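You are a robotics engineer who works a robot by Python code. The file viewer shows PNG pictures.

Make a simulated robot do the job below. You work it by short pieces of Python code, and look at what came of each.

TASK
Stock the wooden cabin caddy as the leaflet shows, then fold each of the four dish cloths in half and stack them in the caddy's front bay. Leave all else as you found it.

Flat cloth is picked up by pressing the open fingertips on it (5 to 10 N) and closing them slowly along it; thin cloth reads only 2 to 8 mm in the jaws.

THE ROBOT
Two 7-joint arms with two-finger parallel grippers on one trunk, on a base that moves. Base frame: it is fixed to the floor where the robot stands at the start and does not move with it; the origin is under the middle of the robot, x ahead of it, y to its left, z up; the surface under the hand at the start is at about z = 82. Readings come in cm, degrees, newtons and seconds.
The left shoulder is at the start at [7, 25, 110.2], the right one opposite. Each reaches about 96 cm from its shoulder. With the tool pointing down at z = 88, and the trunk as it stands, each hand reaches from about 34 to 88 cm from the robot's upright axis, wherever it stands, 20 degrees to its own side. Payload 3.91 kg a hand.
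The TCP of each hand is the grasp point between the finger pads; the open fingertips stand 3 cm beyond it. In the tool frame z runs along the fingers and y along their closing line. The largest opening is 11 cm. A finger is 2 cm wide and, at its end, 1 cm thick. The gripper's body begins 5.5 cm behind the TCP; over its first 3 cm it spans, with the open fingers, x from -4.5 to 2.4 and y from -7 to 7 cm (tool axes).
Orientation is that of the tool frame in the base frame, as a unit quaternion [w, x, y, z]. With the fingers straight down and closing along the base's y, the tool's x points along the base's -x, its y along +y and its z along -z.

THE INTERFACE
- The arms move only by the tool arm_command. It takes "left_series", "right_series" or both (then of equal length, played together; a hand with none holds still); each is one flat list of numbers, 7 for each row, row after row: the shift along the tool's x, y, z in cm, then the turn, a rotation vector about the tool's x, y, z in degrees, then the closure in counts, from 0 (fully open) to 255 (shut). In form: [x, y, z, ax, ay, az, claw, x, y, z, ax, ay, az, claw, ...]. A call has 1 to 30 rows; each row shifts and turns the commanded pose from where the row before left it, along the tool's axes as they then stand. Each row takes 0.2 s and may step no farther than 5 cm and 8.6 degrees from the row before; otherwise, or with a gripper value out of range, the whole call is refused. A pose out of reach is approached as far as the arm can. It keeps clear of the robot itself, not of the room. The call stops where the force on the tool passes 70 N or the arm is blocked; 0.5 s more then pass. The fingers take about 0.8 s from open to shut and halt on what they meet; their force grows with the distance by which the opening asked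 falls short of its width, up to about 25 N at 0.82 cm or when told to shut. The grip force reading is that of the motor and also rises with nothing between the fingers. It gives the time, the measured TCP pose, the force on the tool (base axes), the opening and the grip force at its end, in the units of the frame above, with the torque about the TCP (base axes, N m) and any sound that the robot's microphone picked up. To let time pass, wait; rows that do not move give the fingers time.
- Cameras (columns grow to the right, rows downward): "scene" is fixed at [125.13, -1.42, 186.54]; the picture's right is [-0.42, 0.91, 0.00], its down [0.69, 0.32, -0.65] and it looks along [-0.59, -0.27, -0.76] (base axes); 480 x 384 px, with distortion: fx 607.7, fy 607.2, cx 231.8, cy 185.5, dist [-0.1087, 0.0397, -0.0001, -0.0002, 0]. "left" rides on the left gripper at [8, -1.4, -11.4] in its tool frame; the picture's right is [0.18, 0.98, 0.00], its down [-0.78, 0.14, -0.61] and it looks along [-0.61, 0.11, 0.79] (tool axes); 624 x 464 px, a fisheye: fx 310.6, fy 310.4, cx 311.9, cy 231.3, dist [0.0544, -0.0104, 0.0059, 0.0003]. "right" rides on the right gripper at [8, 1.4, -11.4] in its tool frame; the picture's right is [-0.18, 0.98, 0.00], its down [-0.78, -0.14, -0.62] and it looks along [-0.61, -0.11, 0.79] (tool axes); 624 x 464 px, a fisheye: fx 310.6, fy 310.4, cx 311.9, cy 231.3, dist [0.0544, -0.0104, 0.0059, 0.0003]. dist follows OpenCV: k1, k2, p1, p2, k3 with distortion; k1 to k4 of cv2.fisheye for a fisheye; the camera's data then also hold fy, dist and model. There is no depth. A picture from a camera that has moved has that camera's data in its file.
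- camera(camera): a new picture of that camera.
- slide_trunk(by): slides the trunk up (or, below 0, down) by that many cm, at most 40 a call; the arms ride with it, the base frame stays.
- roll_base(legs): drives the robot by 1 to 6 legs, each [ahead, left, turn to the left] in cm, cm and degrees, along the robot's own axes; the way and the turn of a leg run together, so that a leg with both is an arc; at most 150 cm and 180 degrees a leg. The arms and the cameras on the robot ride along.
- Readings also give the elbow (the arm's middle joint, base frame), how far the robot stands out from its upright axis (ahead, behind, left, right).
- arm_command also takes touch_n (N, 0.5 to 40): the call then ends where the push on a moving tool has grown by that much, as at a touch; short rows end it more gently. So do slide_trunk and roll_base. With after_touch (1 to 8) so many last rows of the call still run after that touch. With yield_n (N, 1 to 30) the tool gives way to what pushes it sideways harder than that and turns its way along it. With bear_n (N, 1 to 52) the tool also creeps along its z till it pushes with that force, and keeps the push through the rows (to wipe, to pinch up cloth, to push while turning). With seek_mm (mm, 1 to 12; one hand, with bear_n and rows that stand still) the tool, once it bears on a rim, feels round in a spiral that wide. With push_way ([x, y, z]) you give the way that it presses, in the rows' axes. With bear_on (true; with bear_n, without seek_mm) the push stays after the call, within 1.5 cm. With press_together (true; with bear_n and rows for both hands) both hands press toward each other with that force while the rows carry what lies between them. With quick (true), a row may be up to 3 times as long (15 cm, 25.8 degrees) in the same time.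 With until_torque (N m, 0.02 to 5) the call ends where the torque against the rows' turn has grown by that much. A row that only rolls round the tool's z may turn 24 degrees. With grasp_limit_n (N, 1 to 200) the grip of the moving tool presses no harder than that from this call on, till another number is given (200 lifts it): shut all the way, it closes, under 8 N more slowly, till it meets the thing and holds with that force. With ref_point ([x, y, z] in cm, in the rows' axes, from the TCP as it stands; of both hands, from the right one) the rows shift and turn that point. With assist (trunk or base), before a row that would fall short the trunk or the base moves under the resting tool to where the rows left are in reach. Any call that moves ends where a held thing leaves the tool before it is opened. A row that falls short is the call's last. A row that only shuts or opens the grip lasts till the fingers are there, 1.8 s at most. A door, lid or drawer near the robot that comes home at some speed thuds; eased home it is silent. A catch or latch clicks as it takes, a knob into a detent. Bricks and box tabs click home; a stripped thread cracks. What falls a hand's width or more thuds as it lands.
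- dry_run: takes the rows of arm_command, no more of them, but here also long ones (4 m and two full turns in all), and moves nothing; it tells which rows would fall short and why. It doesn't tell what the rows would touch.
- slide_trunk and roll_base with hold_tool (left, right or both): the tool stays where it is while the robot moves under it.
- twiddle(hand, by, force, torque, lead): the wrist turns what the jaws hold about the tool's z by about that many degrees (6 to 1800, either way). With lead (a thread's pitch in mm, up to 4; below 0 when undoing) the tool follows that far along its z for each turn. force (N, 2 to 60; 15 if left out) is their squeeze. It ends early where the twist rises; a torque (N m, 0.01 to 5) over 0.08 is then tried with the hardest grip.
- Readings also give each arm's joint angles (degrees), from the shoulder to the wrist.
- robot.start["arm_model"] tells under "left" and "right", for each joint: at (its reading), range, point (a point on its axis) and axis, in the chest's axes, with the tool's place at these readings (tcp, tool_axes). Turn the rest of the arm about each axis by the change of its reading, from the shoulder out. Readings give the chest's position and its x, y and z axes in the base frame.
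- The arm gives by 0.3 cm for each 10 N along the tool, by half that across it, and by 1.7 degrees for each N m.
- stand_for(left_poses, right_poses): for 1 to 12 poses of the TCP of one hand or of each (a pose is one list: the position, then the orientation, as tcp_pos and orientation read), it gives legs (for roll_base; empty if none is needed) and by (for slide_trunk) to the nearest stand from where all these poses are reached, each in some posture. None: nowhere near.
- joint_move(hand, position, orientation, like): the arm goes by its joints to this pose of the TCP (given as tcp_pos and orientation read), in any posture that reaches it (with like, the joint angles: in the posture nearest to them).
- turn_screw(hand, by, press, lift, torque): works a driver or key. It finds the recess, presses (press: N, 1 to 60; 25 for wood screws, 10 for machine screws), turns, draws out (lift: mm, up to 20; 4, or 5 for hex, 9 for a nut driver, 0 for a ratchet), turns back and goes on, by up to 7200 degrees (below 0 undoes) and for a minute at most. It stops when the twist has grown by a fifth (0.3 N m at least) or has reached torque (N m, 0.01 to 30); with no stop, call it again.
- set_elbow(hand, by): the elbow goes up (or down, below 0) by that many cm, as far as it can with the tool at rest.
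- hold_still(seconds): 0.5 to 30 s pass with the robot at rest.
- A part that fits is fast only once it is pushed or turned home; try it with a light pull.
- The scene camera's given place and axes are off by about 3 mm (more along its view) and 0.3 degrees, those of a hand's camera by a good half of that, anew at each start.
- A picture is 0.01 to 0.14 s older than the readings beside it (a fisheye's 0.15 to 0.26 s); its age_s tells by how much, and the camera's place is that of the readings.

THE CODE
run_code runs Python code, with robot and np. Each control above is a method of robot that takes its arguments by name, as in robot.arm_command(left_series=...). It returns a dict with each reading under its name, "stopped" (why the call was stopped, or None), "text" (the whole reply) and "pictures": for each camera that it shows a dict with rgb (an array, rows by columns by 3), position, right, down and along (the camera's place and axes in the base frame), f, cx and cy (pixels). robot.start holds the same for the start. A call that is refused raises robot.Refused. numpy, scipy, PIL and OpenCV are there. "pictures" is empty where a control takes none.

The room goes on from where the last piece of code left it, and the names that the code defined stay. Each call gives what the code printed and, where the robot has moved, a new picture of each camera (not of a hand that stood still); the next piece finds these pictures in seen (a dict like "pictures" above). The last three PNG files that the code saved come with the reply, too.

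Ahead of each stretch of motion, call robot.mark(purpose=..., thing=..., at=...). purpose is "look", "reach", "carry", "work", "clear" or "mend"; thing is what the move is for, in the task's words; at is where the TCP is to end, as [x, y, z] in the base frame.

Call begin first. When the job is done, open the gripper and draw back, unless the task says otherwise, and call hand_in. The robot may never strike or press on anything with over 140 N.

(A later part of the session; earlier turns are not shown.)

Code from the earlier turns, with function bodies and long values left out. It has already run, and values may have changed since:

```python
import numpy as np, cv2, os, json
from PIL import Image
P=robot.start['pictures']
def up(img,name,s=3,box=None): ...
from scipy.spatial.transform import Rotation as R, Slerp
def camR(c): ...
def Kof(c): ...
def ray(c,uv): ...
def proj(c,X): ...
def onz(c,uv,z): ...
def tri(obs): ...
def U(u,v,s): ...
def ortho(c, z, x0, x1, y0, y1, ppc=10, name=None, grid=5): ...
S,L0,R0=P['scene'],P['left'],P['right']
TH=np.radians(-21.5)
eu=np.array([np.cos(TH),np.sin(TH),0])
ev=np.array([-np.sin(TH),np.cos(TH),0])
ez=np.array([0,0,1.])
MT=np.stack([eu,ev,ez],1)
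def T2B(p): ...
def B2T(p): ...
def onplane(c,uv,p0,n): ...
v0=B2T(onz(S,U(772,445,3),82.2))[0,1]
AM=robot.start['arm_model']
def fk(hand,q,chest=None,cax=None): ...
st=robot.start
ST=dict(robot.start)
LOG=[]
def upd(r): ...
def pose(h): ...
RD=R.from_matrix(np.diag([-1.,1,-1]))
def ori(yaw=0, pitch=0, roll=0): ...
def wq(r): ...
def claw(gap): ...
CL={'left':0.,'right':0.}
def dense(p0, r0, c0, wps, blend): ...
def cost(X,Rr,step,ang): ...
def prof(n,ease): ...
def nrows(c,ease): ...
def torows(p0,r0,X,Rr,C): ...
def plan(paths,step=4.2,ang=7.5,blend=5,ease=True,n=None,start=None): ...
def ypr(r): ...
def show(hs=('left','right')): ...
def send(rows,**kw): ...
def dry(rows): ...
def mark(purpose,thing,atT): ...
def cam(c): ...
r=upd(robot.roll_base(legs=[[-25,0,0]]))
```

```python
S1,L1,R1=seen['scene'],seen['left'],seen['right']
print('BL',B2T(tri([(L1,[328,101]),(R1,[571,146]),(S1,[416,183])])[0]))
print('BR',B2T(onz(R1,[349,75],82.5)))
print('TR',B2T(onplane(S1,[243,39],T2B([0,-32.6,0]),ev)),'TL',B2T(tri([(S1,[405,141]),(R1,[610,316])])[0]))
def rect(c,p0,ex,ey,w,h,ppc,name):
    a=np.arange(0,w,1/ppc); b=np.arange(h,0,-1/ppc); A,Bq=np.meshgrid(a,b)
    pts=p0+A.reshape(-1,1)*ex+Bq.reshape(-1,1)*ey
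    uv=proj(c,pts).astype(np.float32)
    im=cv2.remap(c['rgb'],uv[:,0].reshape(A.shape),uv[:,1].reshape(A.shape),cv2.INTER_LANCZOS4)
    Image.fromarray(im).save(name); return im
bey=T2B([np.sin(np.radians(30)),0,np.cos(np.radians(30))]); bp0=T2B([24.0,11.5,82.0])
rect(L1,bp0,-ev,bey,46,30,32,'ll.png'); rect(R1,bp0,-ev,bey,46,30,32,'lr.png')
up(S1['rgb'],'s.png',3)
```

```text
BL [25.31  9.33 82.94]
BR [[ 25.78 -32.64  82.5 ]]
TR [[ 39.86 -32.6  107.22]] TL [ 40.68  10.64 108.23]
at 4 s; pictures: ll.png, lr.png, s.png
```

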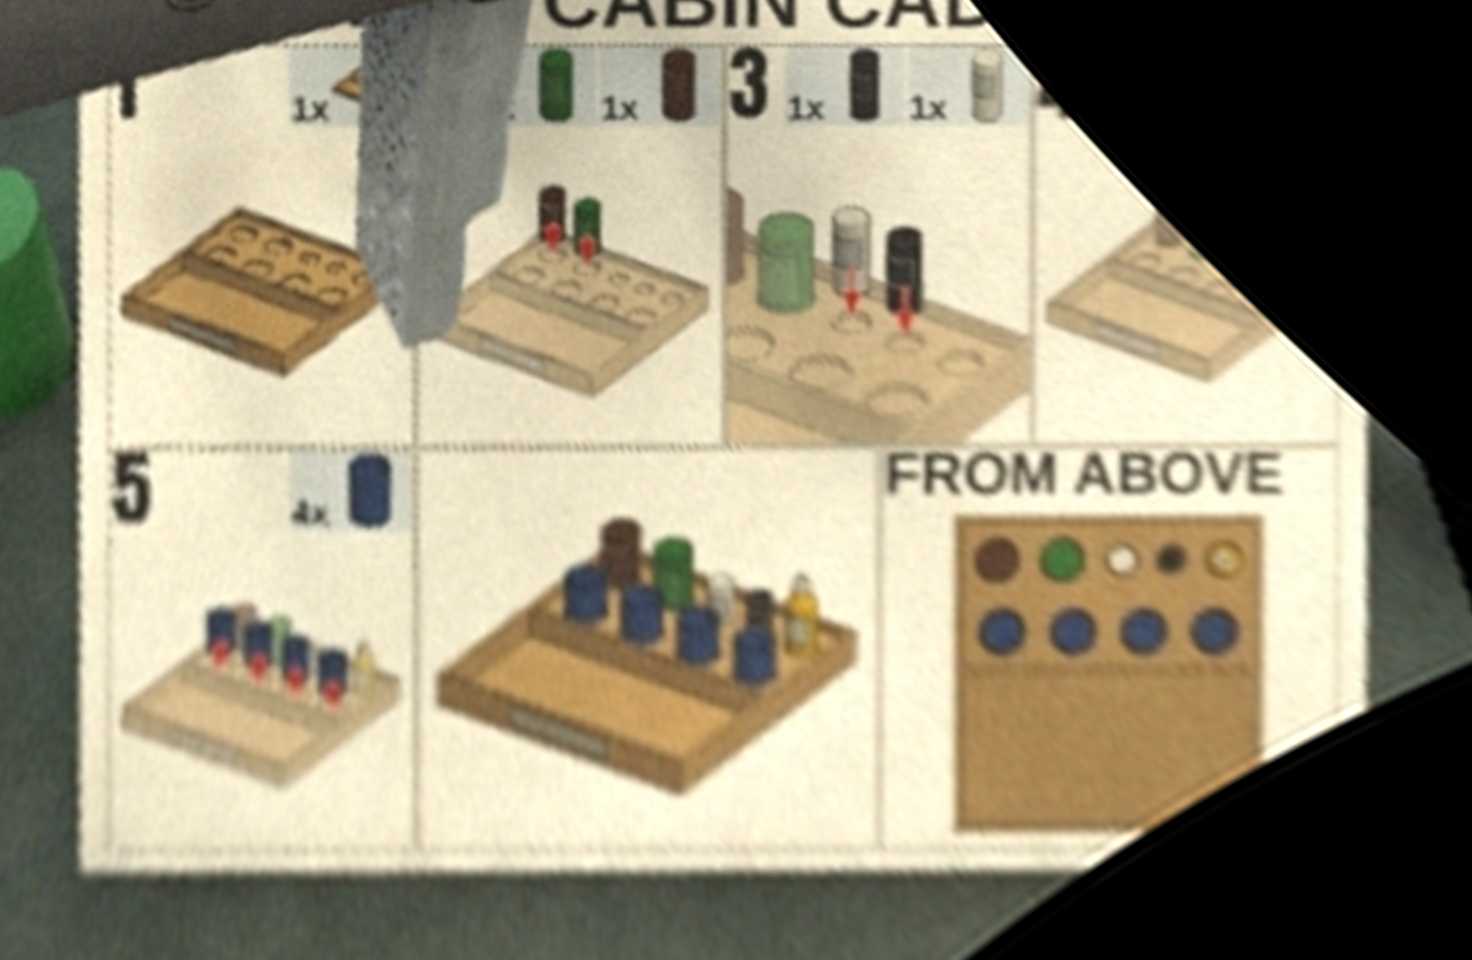

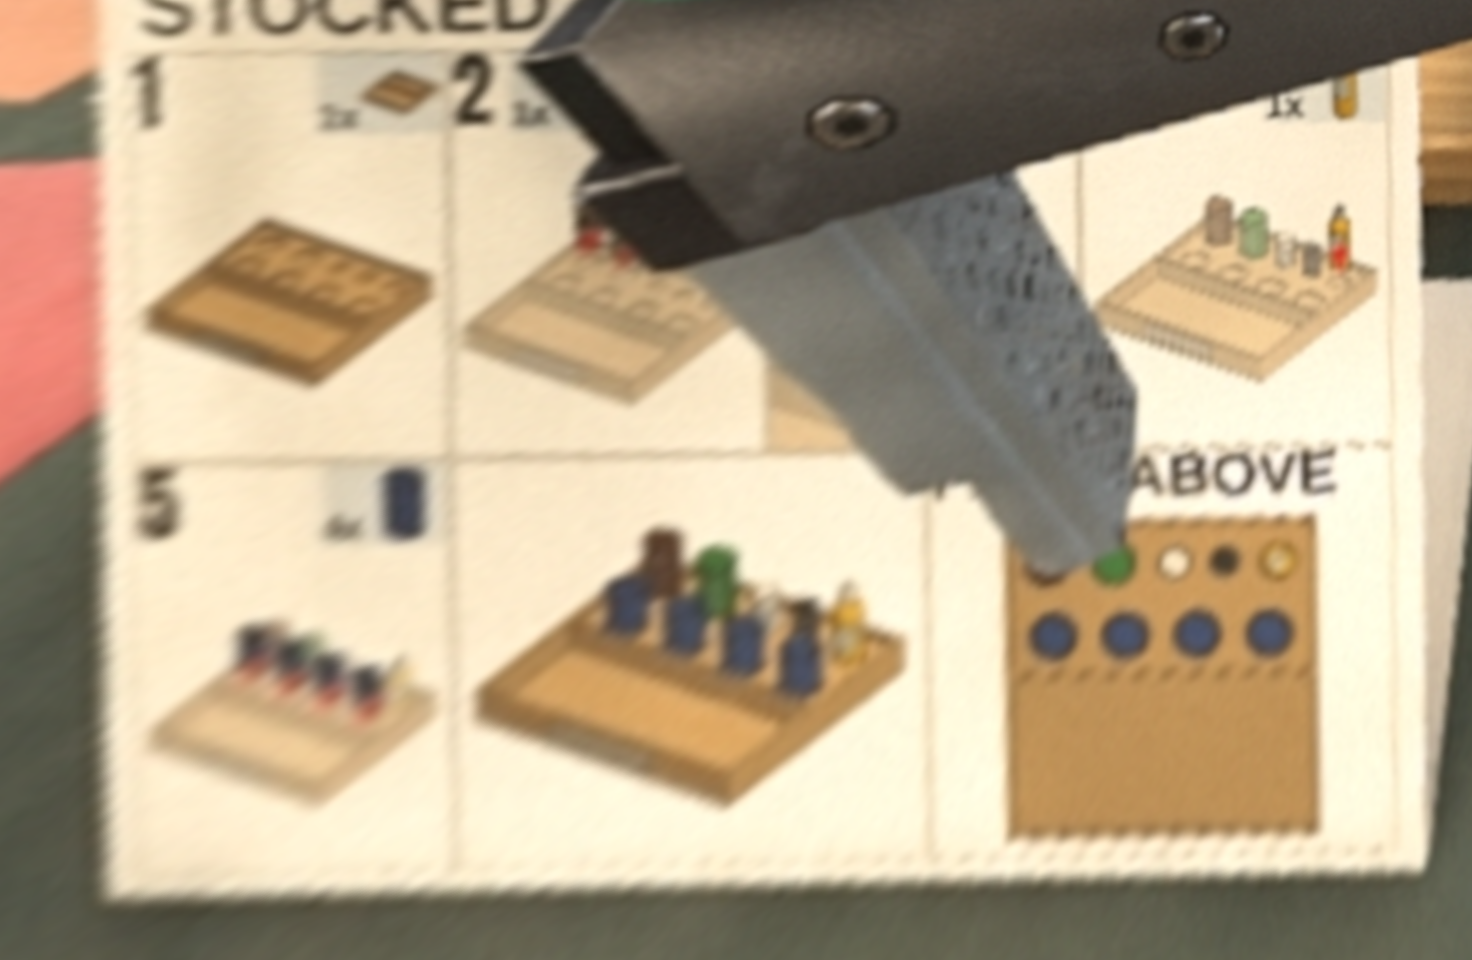

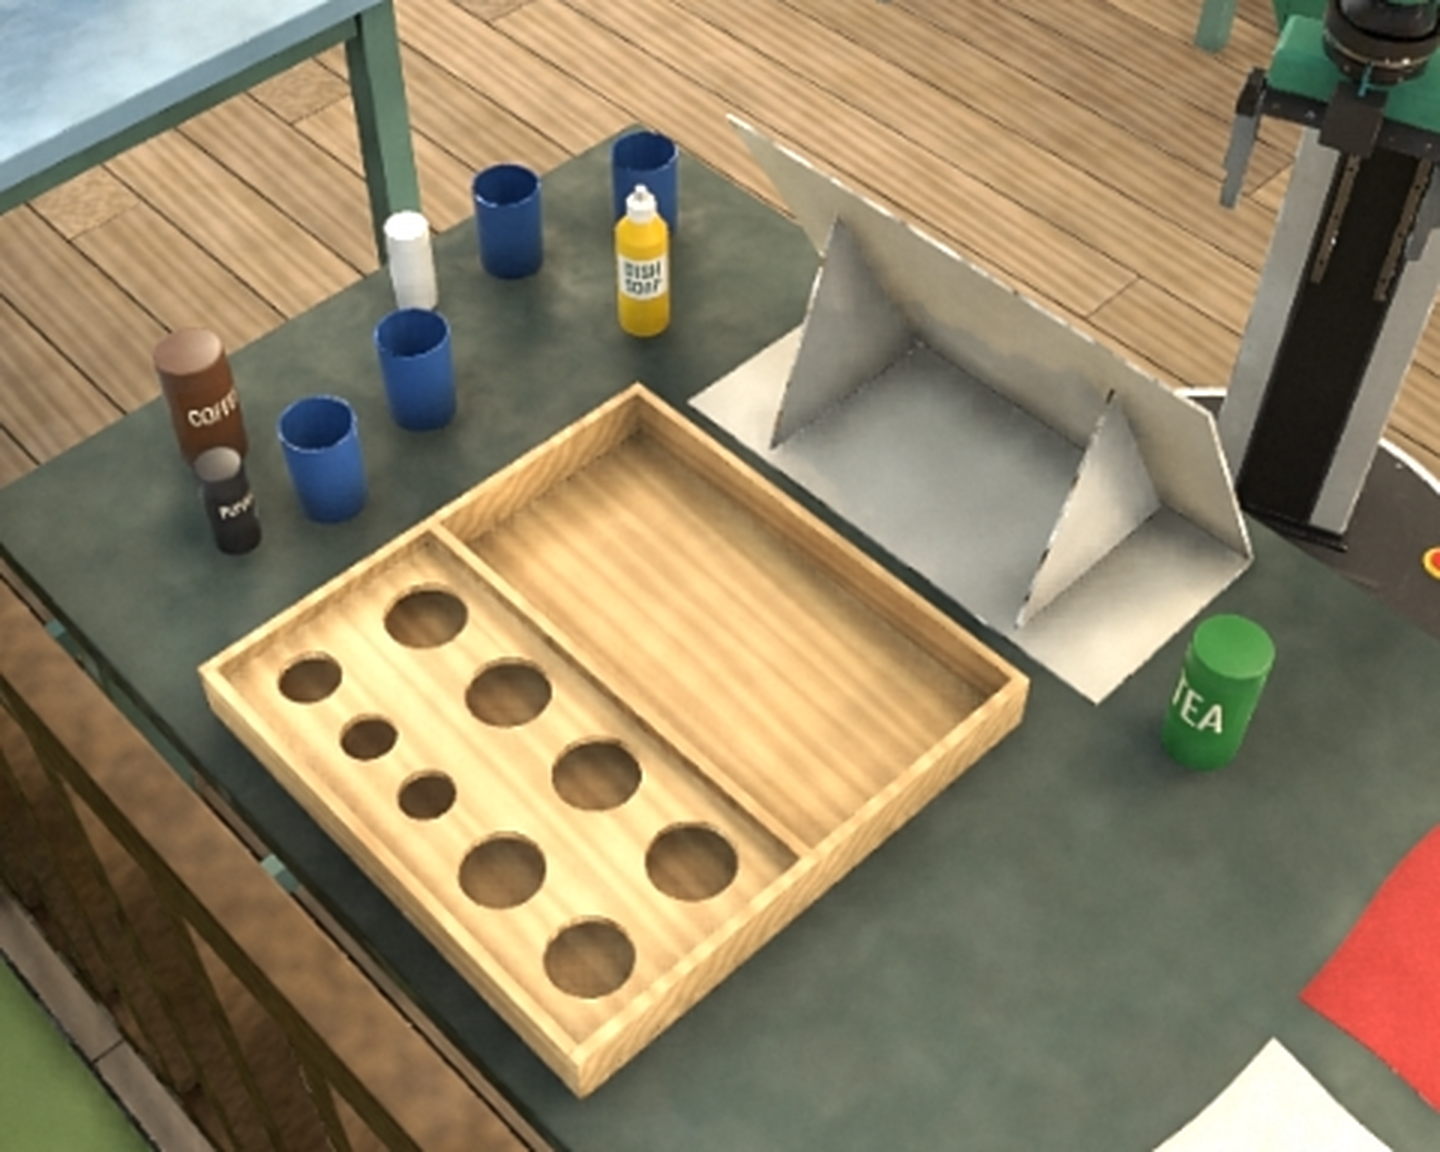

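```python
Ls=[cam('left') for i in range(8)]; Rs_=[cam('right') for i in range(8)]; Ss=[cam('scene') for i in range(8)]
def avg(cs):
    c=dict(cs[0]); c['rgb']=np.clip(np.mean([x['rgb'].astype(float) for x in cs],0),0,255).astype(np.uint8); return c
L1,R1,S1=avg(Ls),avg(Rs_),avg(Ss)
def gam(c,g=0.6):
    c=dict(c); c['rgb']=(255*(c['rgb']/255.)**g).astype(np.uint8); return c
a=rect(gam(L1),bp0-ev*2+bey*4,-ev,bey,26,13,55,'ll.png'); b=rect(gam(R1),bp0-ev*14+bey*4,-ev,bey,30,13,48,'lr.png')
up(S1['rgb'],'s.png',6,(30,30,260,200))
```

```text
at 4 s; pictures: ll.png, lr.png, s.png
```

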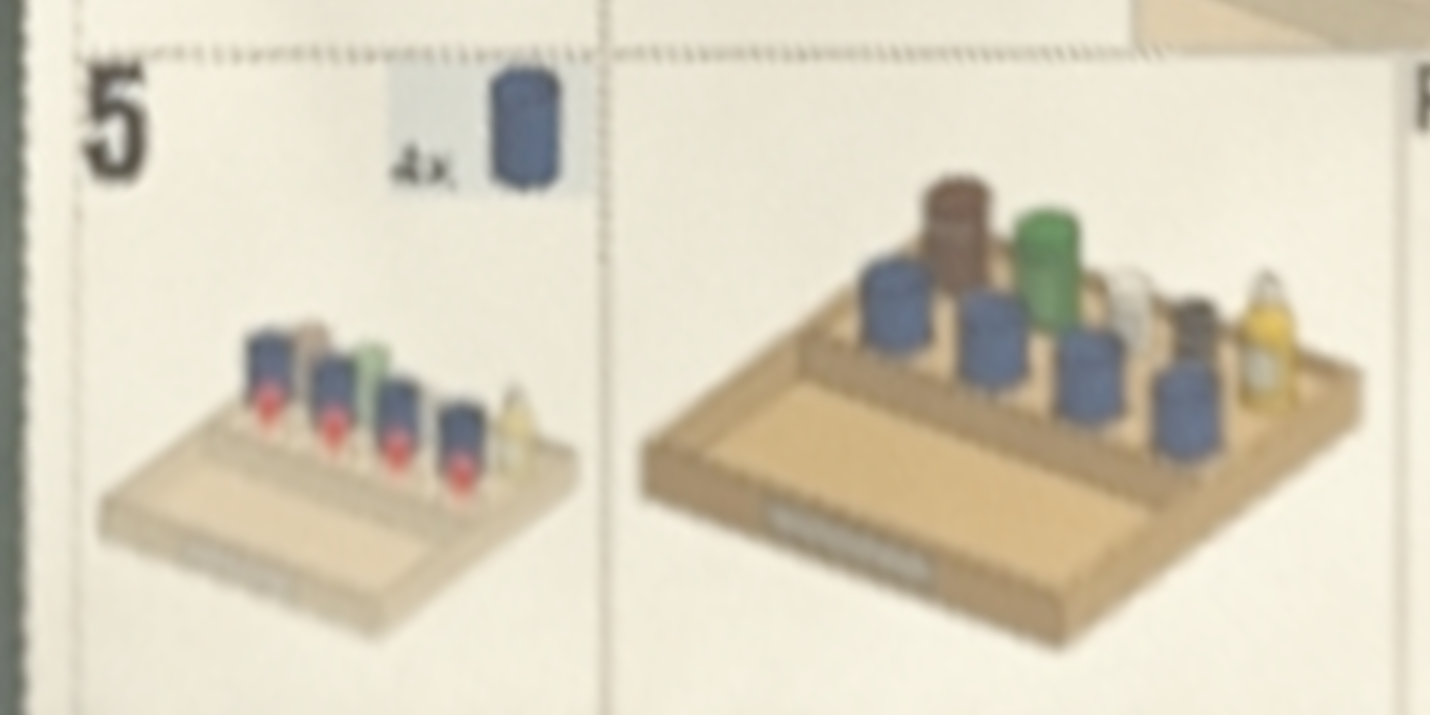

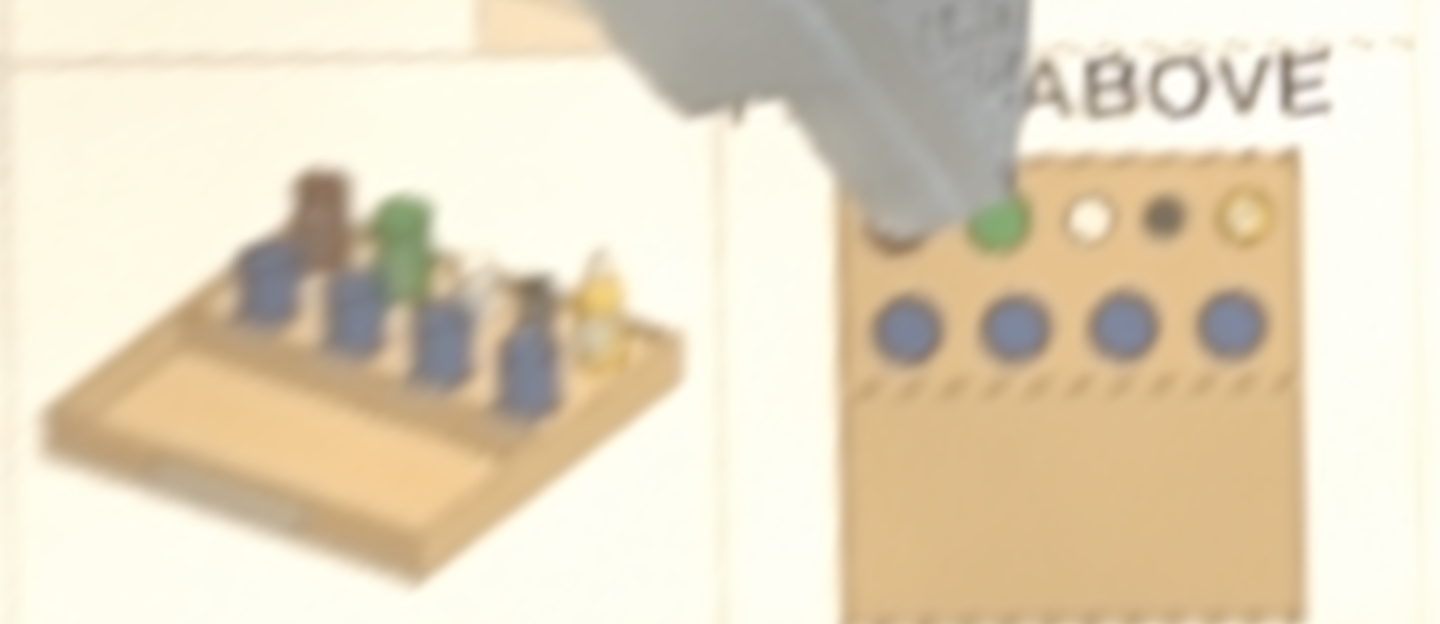

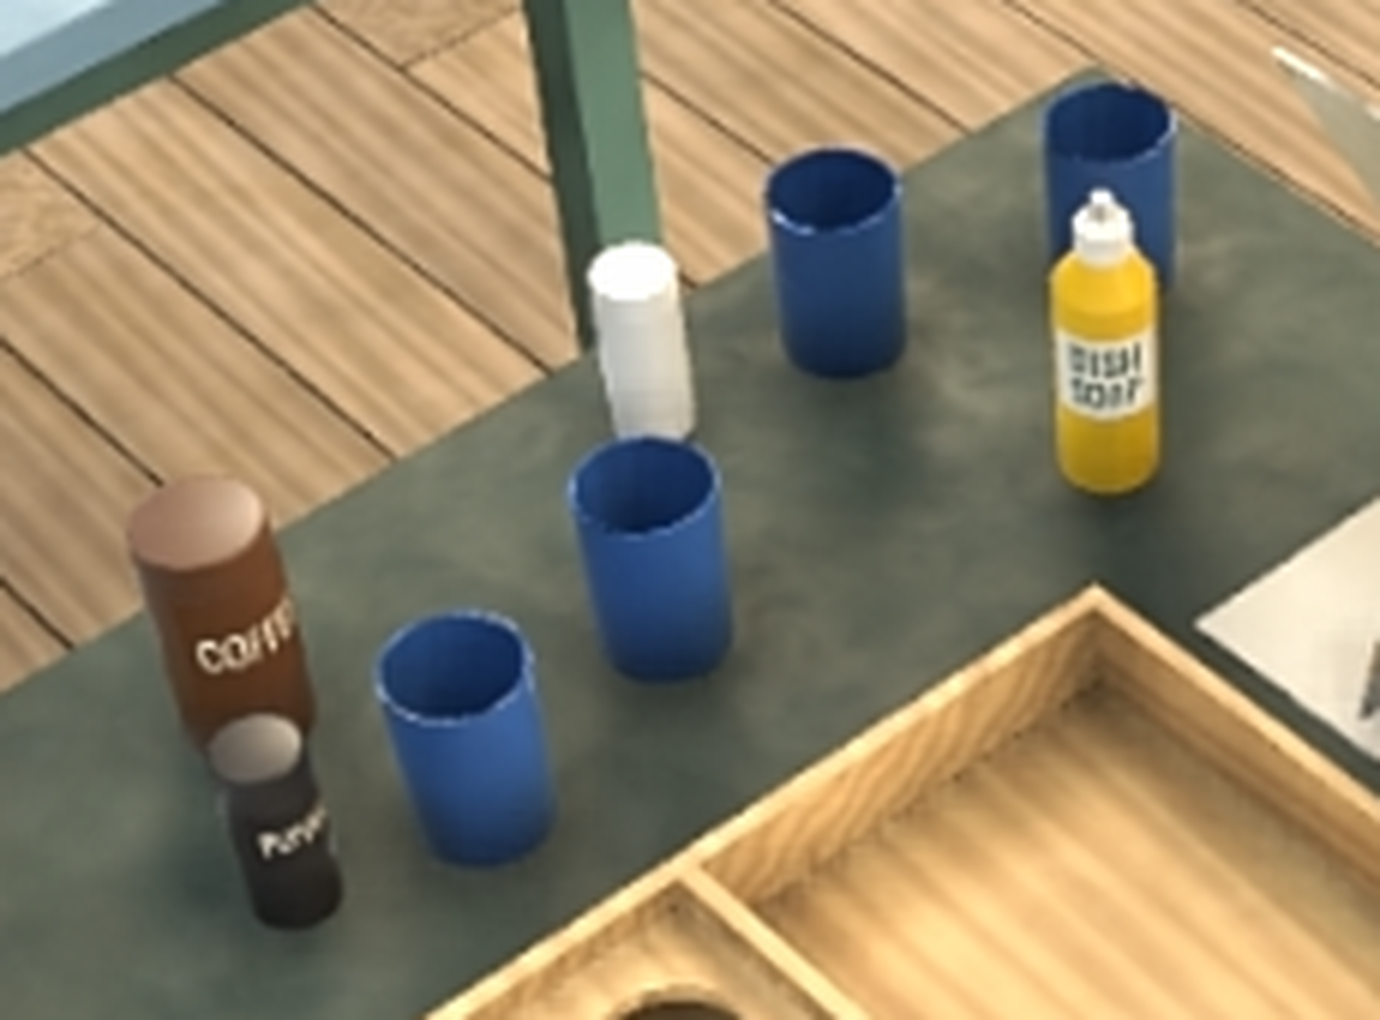

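```python
im=rect(L1,bp0,-ev,bey,46,30,32,'ll.png').astype(float)
def pc(x,y,r=3): return im[y-r:y+r+1,x-r:x+r+1].reshape(-1,3).mean(0)
print('above cups',pc(1001,632),pc(1072,632),'above tea',pc(1062,560))
print('iso cup tops',pc(585,578),pc(641,597),pc(698,618),'sides',pc(585,603),pc(641,625),pc(698,645),'tea top/side',pc(673,549),pc(673,585))
print('icon top/side',pc(370,466),pc(370,497))
for nm,a,b in [('f1',(509,692),(41,351)),('f2',(596,773),(136,400)),('pep',(368,737),(14,422)),('salt',(427,794),(70,454)),('tea',(502,870),(146,492))]:
    X,e=tri([(S1,U(*a,3)),(L0,U(*b,2))]); print(nm,B2T(X),np.round(e,2))
def circ(c,ctr,r,n=60):
    a=np.linspace(0,2*np.pi,n); return proj(c,T2B(np.array(ctr)+np.c_[r*np.cos(a),r*np.sin(a),0*a]))
def overlay(c,circles,name,s=3,box=None,lines=(),g=1.0):
    img=c['rgb']; img=(255*(img/255.)**g).astype(np.uint8)
    if box is None: box=(0,0,img.shape[1],img.shape[0])
    im=np.array(Image.fromarray(img).crop(box).resize((int((box[2]-box[0])*s),int((box[3]-box[1])*s)),Image.LANCZOS))
    f=lambda p:np.round(((p-np.array(box[:2])+0.5)*s-0.5)*8).astype(np.int32)
    for ctr,r in circles:
        for p in f(circ(c,ctr,r,40)): cv2.circle(im,tuple(int(x) for x in p),8,(255,0,255),-1,cv2.LINE_AA,3)
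    for ln in lines:
        ln=np.array(ln,float); pts=np.concatenate([np.linspace(ln[i],ln[i+1],20) for i in range(len(ln)-1)])
        cv2.polylines(im,[f(proj(c,T2B(pts)))],False,(0,255,255),1,cv2.LINE_AA,3)
    Image.fromarray(im).save(name)
from scipy.ndimage import map_coordinates
from scipy.optimize import least_squares
def edgepts(c,ctr,r,w=4,angs=None,sign=0):
    angs=np.linspace(0,2*np.pi,48,endpoint=False) if angs is None else angs
    ctr=np.array(ctr,float); d=np.c_[np.cos(angs),np.sin(angs),0*angs]; tg=np.c_[-np.sin(angs),np.cos(angs),0*angs]
    p=proj(c,T2B(ctr+r*d)); t=proj(c,T2B(ctr+r*d+0.05*tg))-p; t/=np.linalg.norm(t,axis=1)[:,None]; n=np.c_[t[:,1],-t[:,0]]
    o=proj(c,T2B(ctr+(r+0.05)*d))-p; n*=np.sign((n*o).sum(1))[:,None]
    ss=np.arange(-w,w+.01,0.25); q=p[:,None]+ss[None,:,None]*n[:,None]
    img=cv2.GaussianBlur(c['rgb'].astype(np.float32),(0,0),0.6)
    val=np.stack([map_coordinates(img[...,k],[q[...,1],q[...,0]],order=3,mode='nearest') for k in range(3)],-1)
    g=np.gradient(val,axis=1); m=np.linalg.norm(g,axis=2) if sign==0 else sign*g.sum(2)
    k=m.argmax(1); return q[np.arange(len(q)),k],m.max(1)
def fitcirc(c,ctr,r,w=4,angs=None,sign=0,fixr=False):
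    ctr=np.array(ctr,float)
    for it in range(3):
        q,m=edgepts(c,ctr,r,w if it==0 else min(w,2.5),angs,sign); X=B2T(onz(c,q,ctr[2]))
        f=lambda p:np.hypot(X[:,0]-p[0],X[:,1]-p[1])-(r if fixr else p[2])
        s=least_squares(f,[ctr[0],ctr[1],r],loss='cauchy',f_scale=0.05); ctr[:2]=s.x[:2]; r=r if fixr else s.x[2]
    return ctr,r,float(np.median(np.abs(s.fun)))
HP={'soap':((310,677),2.1),'pepper':((368,737),1.85),'salt':((427,794),1.85),'tea':((502,870),2.8),'coffee':((589,957),2.8),'c4':((426,615),2.9),'c3':((509,692),2.9),'c2':((596,773),2.9),'c1':((691,861),2.9)}
HS={}
for k,(p,r_) in HP.items():
    HS[k]=fitcirc(S1,B2T(onz(S1,U(*p,3),85.0))[0],r_,sign=1); print(k,HS[k])
overlay(S1,[(v[0],v[1]) for v in HS.values()],'s.png',6,(60,160,290,370))
```

```text
above cups [58.14 70.27 94.12] [61.69 73.67 97.94] above tea [ 66.2  109.78  56.82]
iso cup tops [53.67 64.06 82.18] [56.86 65.78 85.06] [59.16 68.98 86.57] sides [54.65 65.63 85.08] [56.02 66.67 87.08] [56.67 68.02 87.45] tea top/side [ 62.1  102.08  53.86] [ 73.08 100.8   62.1 ]
icon top/side [50.39 60.84 80.29] [51.2  62.   82.08]
f1 [ 75.18 -18.03  85.5 ] [0.4 0.4]
f2 [75.3  -8.96 85.36] [0.34 0.34]
pep [ 84.52 -21.72  85.58] [0.44 0.44]
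salt [ 84.53 -15.31  85.68] [0.42 0.42]
tea [84.63 -7.58 85.49] [0.41 0.41]
soap (array([ 84.42, -28.42,  85.  ]), np.float64(2.2026105610782496), 0.0463689491840904)
pepper (array([ 84.53, -21.57,  85.  ]), np.float64(1.8631413161183976), 0.05294974731895963)
salt (array([ 84.49, -15.21,  85.  ]), np.float64(1.9423563202440224), 0.015180240926300437)
tea (array([84.57, -7.34, 85.  ]), np.float64(2.7986422665872377), 0.049424009334849694)
coffee (array([84.65,  1.15, 85.  ]), np.float64(2.8046222861370893), 0.05441219747195958)
c4 (array([ 75.27, -26.97,  85.  ]), np.float64(2.7671235352886656), 0.05887931387889145)
c3 (array([ 75.18, -17.97,  85.  ]), np.float64(2.9774625628806217), 0.003955971846393513)
c2 (array([75.27, -8.73, 85.  ]), np.float64(2.956404430816057), 0.05493097814155079)
c1 (array([75.32,  0.47, 85.  ]), np.float64(2.970470664213817), 0.05028710309872375)
at 4 s; pictures: ll.png, s.png
```

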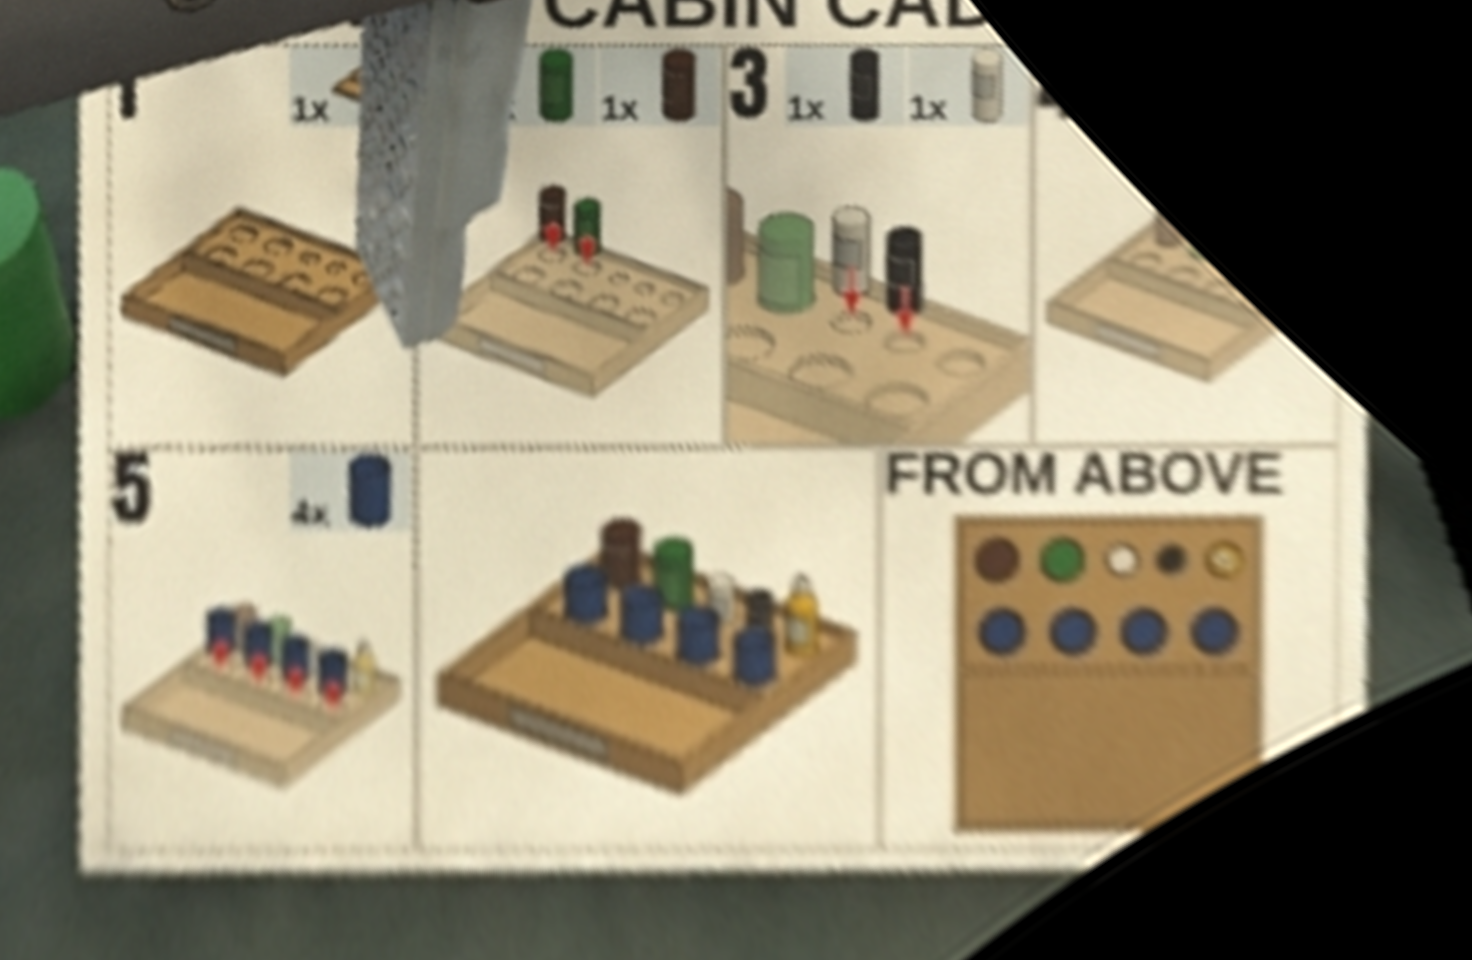

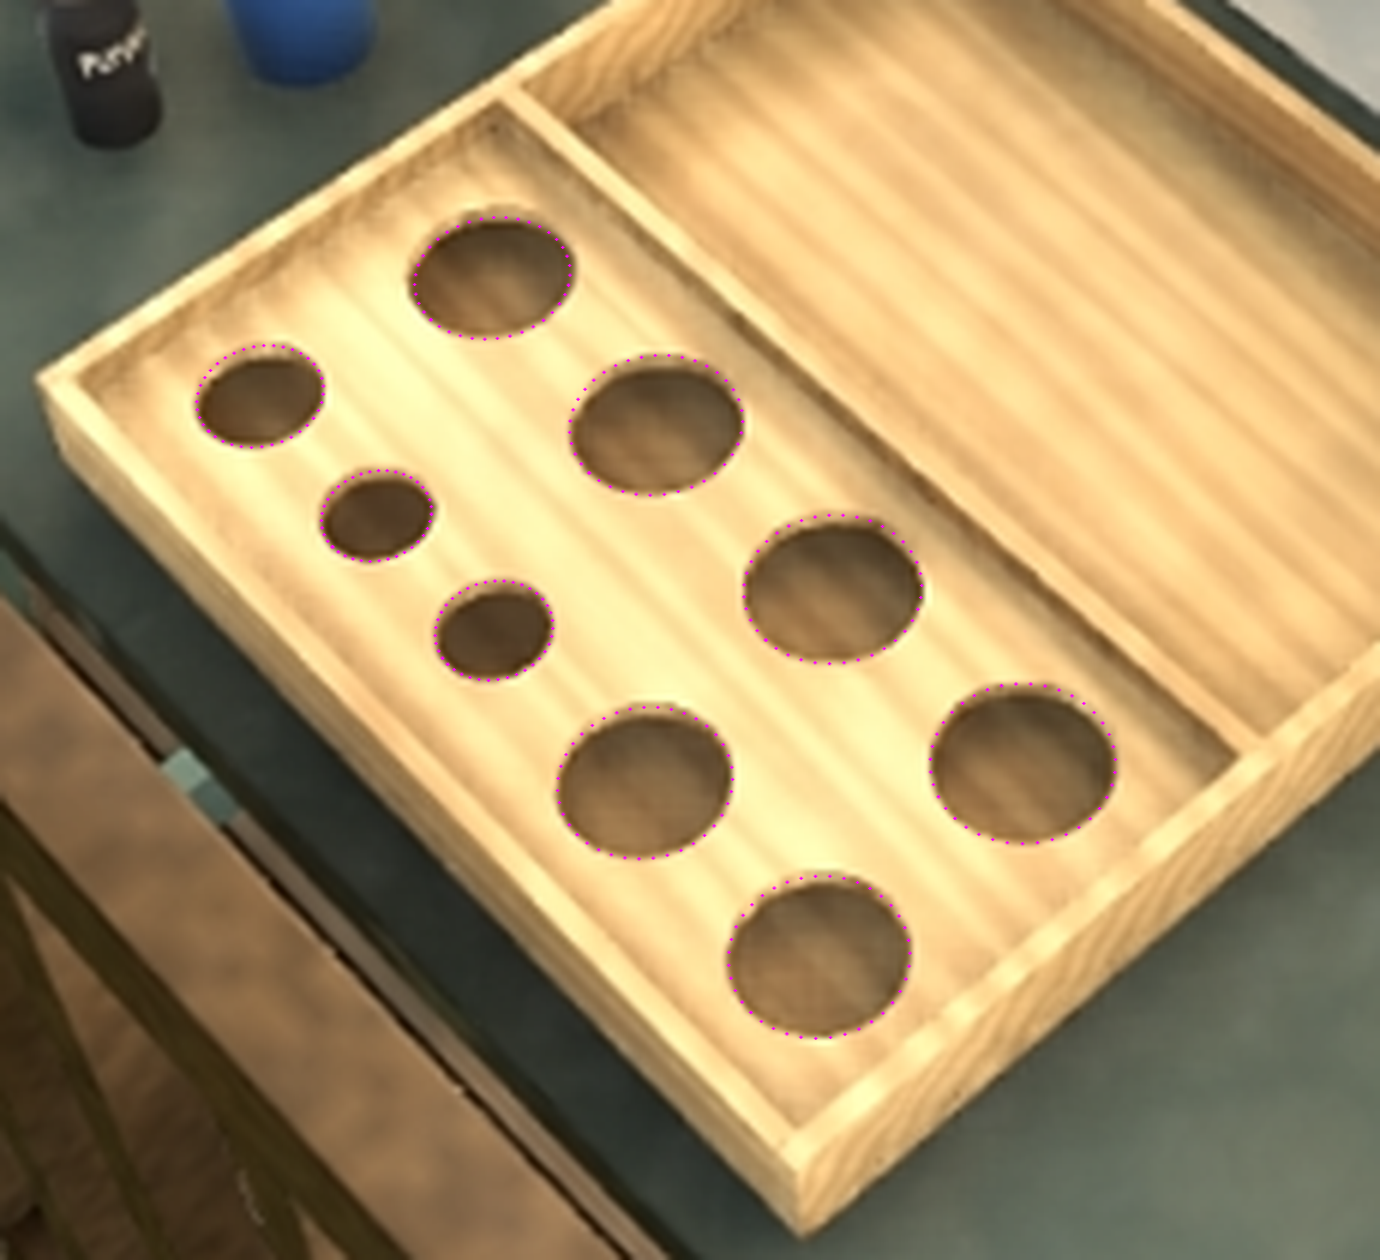

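```python
for z in (15,20,25,30,35,40):
    rim=onz(S1,[U(1178,388,3),U(1222,390,3),U(1385,442,3),U(1439,482,3)],z)[:,:2]-np.array([-25.44,0.11])
    col=onz(S1,[U(1243,508,3),U(1345,548,3)],z)[:,:2]-np.array([-25.44,0.11])
    print(z,np.linalg.norm(rim,axis=1),col.ravel())
# items: top centre and lowest silhouette point in the scene picture (6x crop at 30,30)
def C6(x,y): return [30+(x+.5)/6-.5,30+(y+.5)/6-.5]
IT={}
for k,(top,bot,r_) in {'coffee':(C6(196,522),None,2.55),'pepper':(C6(255,747),C6(298,927),1.65),'salt':(C6(632,270),None,1.65),'cupA':(C6(833,190),C6(846,378),2.7),'cupB':(C6(644,485),C6(668,681),2.7),'cupC':(C6(455,666),C6(495,863),2.7),'cupD':(C6(1109,122),None,2.7),'soap':(C6(1101,197),C6(1109,492),2.0),'tea':(U(1232,647,3),U(1197,769,3),2.55)}.items():
    if bot is not None:
        b=B2T(onz(S1,bot,82))[0]; d=B2T(S1['position'])-b; d[2]=0; d/=np.linalg.norm(d); c=b-d*r_
        t=B2T(onplane(S1,top,T2B(c),T2B(d)))[0]; print(k,'base',c,'top',t)
for k,obs in {'cupD':[(S1,C6(1109,122)),(R1,[191,114])],'cupA':[(S1,C6(833,190)),(R1,[161,190])],'cupA0':[(S1,C6(833,190)),(R0,U(55,48,2))],'soap':[(S1,C6(1101,197)),(R1,[250,208])],'tea':[(L0,U(736,137,2)),(L1,[311,243])],'teaS':[(S1,U(1232,647,3)),(L1,[311,243])],'salt':[(S1,C6(632,270)),(R0,U(57,218,2))],'coffee':[(S1,C6(196,522)),(R0,U(163,563,2))]}.items():
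    X,e=tri(obs); print(k,B2T(X),np.round(e,2))
up(R1['rgb'],'r.png',4,(0,0,360,300))
```

```text
15 [39.61 39.81 39.93 39.27] [-18.35  -2.74 -17.18  10.76]
20 [34.51 34.45 34.59 34.39] [-13.42  -2.7  -12.29  10.4 ]
25 [29.54 29.14 29.31 29.68] [-8.5  -2.67 -7.4  10.05]
30 [24.77 23.93 24.13 25.27] [-3.58 -2.63 -2.51  9.69]
35 [20.36 18.9  19.15 21.32] [ 1.35 -2.6   2.38  9.33]
40 [16.59 14.23 14.55 18.14] [ 6.27 -2.56  7.27  8.97]
pepper base [ 79.83 -45.41  82.  ] top [ 79.53 -45.28  90.2 ]
cupA base [ 43.64 -55.74  82.  ] top [ 43.46 -55.6   90.12]
cupB base [ 60.79 -46.68  82.  ] top [ 60.55 -46.53  90.15]
cupC base [ 71.84 -43.7   82.  ] top [ 71.71 -43.63  90.11]
soap base [ 40.6 -41.8  82. ] top [ 40.58 -41.79  96.  ]
tea base [41.51 17.29 82.  ] top [41.73 16.67 92.48]
cupD [ 32.15 -51.14  90.41] [0.38 0.38]
cupA [ 43.77 -55.65  90.6 ] [0.4 0.4]
cupA0 [ 44.06 -55.16  91.29] [0.54 0.54]
soap [ 40.71 -42.02  96.11] [0.28 0.28]
tea [41.54 16.08 93.6 ] [0.02 0.02]
teaS [42.06 16.61 92.79] [0.17 0.17]
salt [ 52.85 -57.59  90.49] [0.45 0.45]
coffee [ 75.54 -54.68  93.1 ] [0.5 0.5]
at 4 s; pictures: r.png
```

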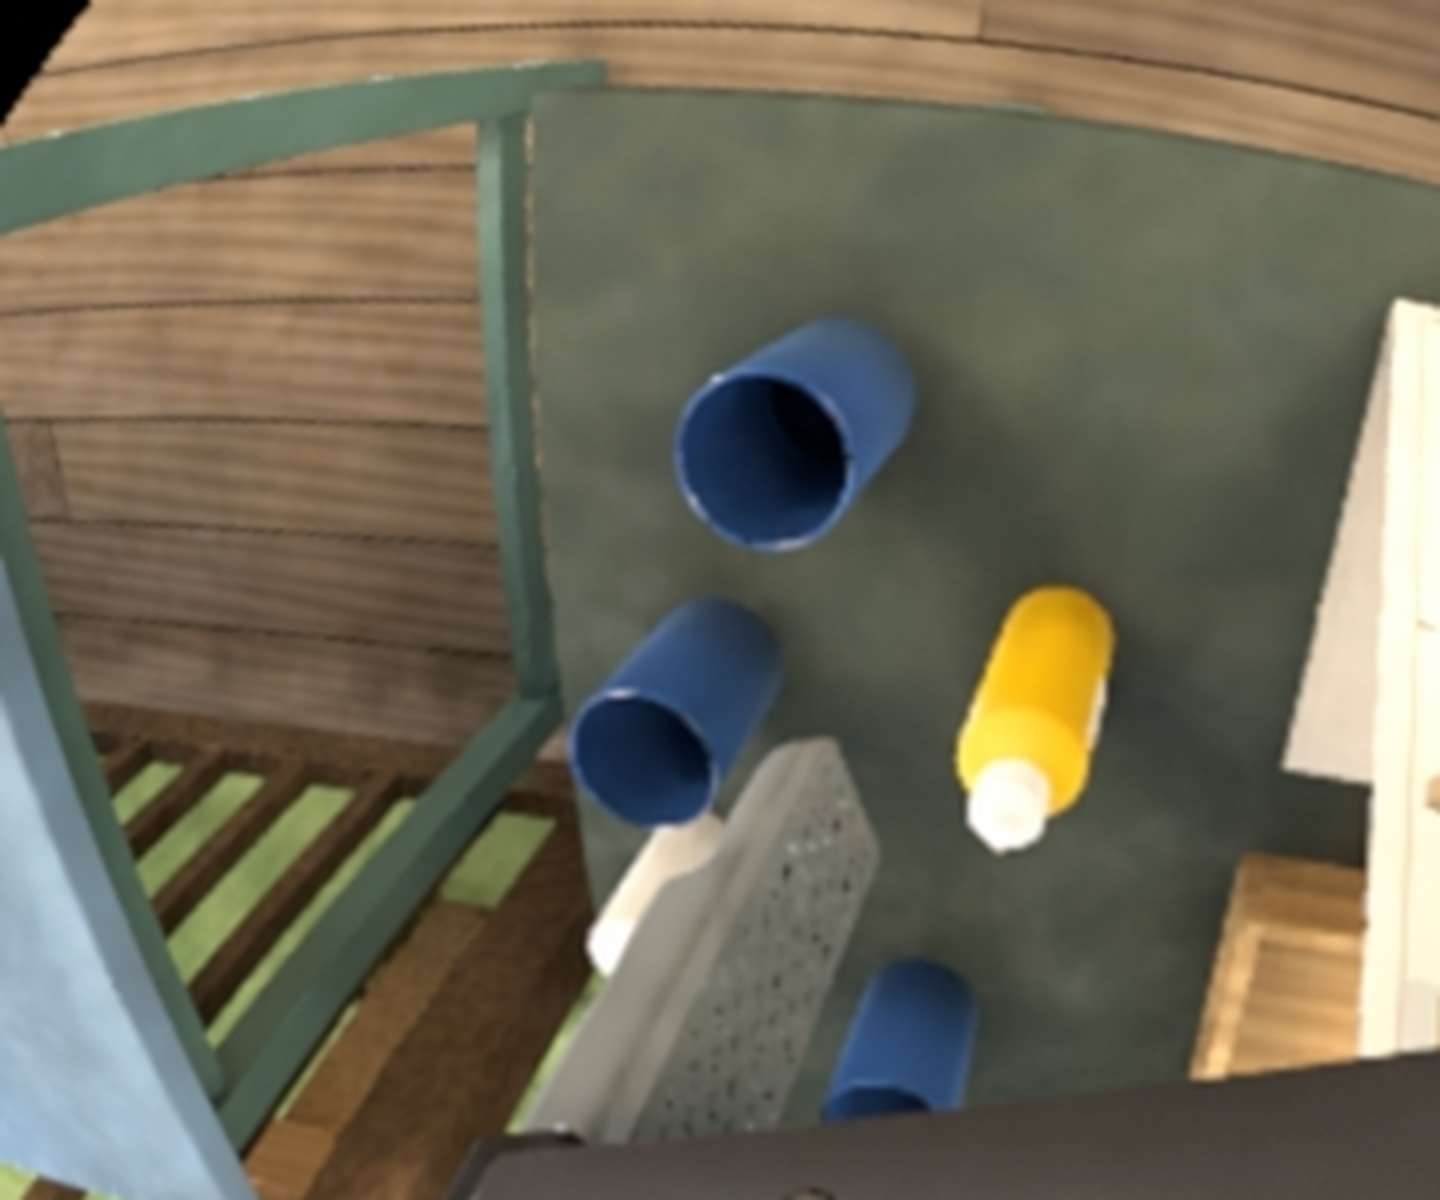

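```python
def baseT():
    b=ST['robot x, y, heading']; p=B2T([b[0],b[1],0]); return p[0],p[1],b[2]-np.degrees(TH)
def legto(u,v,hd):
    u0,v0,h0=baseT(); a=np.radians(h0); th=np.radians(hd-h0)
    d=np.array([[np.cos(a),np.sin(a)],[-np.sin(a),np.cos(a)]])@np.array([u-u0,v-v0])
    if abs(th)>1e-3:
        V=np.array([[np.sin(th),-(1-np.cos(th))],[1-np.cos(th),np.sin(th)]])/th; d=np.linalg.solve(V,d)
    return [float(d[0]),float(d[1]),float(hd-h0)]
leg=legto(10,-3,0); print(leg)
mark('reach','coffee',[47,-47.7,121])
upd(robot.slide_trunk(by=6))
r=upd(robot.roll_base(legs=[leg])); print(r['text']); show()
```

```text
[34.477434271863586, -0.11632998384597208, -21.3]
t: 7.7
left_tcp_pos: [53.24, -27.75, 121.79]
left_orientation: [0.003, 0.188, 0.982, 0.001]
left_ft_force: [0.3, 0.1, 0.1]
left_ft_torque: [-0.01, 0.04, 0.0]
left_finger_gap: 11.0
left_gripper_force: 0.0
left_joint angles: [104.2, 14.5, -84.3, 99.1, -75.3, 96.9, -94.4]
left_elbow: [62.08, 8.09, 136.01]
right_tcp_pos: [26.38, -61.52, 121.35]
right_orientation: [0.002, 0.184, 0.983, -0.002]
right_ft_force: [-0.5, 0.2, 0.0]
right_ft_torque: [-0.03, -0.08, 0.0]
right_finger_gap: 11.0
right_gripper_force: 0.1
right_joint angles: [18.9, 112.7, -6.8, 126.8, 114.6, -87.3, 31.0]
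right_elbow: [-10.61, -65.69, 141.19]
trunk travel left (down, up): [-69.7, 24.3]
robot x, y, heading: [8.39, -6.53, -21.5]
stands out: [54.0, 29.0, 39.0, 71.0]
chest position: [8.3, -6.71, 126.2]
chest axes: [[0.9319, -0.3626, -0.0017], [0.3626, 0.9319, 0.0015], [0.0011, -0.002, 1.0]]
left T [ 59.71  -6.31 121.79] ypr [-0.18  0.32  0.18] gap 11.0 gF 0.0 F [0.24 0.2  0.1 ] elb [ 54.8   30.28 136.01] q [104.2, 14.5, -84.3, 99.1, -75.3, 96.9, -94.4]
right T [ 47.09 -47.57 121.35] ypr [ 0.3   0.27 -0.18] gap 11.0 gF 0.1 F [-0.54  0.    0.  ] elb [ 14.2  -65.01 141.19] q [18.9, 112.7, -6.8, 126.8, 114.6, -87.3, 31.0]
t 7.7 base T [10.2 -3. ] head 0.0 chest z 126.2 stopped None
at 8 s; pictures: scene, right, left
```

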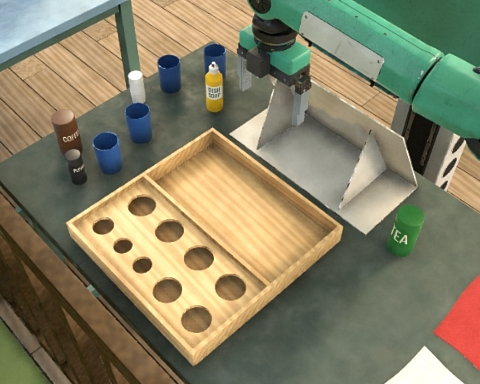

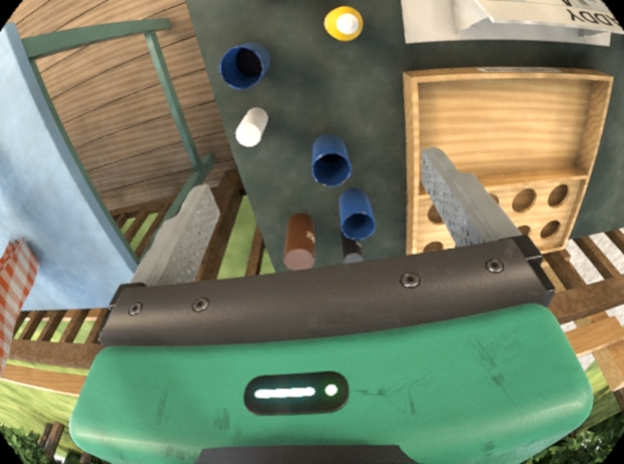

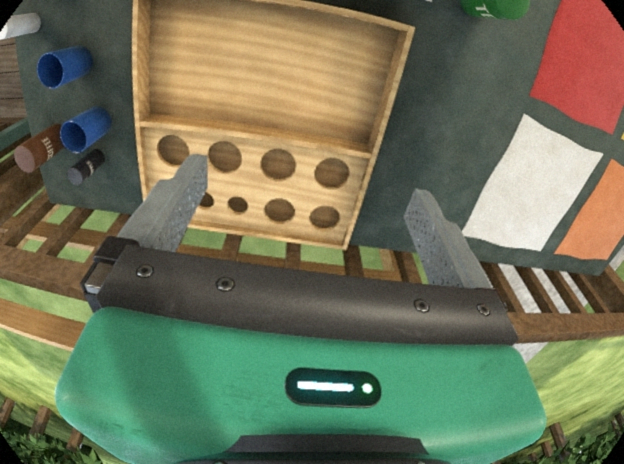

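```python
def shot(c,n=4): return avg([cam(c) for i in range(n)])
L2,R2,S2=shot('left'),shot('right'),shot('scene')
ITEM={'coffee':([75.5,-54.7,93.0],2.55),'pepper':([79.6,-45.3,90.2],1.65),'salt':([52.8,-57.6,90.3],1.65),'cupA':([43.7,-55.6,90.3],2.7),'cupB':([60.6,-46.6,90.3],2.7),'cupC':([71.7,-43.6,90.3],2.7),'cupD':([32.1,-51.1,90.3],2.7),'tea':([41.7,16.5,92.6],2.55)}
HOLE={'soap':([84.4,-28.4,85.],2.2),'pepper':([84.45,-21.6,85.],1.93),'salt':([84.5,-15.2,85.],1.93),'tea':([84.5,-7.35,85.],2.85),'coffee':([84.55,1.15,85.],2.85),'c4':([75.15,-27.1,85.],2.97),'c3':([75.18,-17.95,85.],2.97),'c2':([75.22,-8.75,85.],2.97),'c1':([75.27,0.45,85.],2.97)}
cs=list(ITEM.values())+list(HOLE.values())
overlay(L2,cs,'l.png',3.4,(0,0,430,270)); overlay(R2,cs,'r.png',3.4,(200,0,624,280))
```

```text
at 8 s; pictures: l.png, r.png
```

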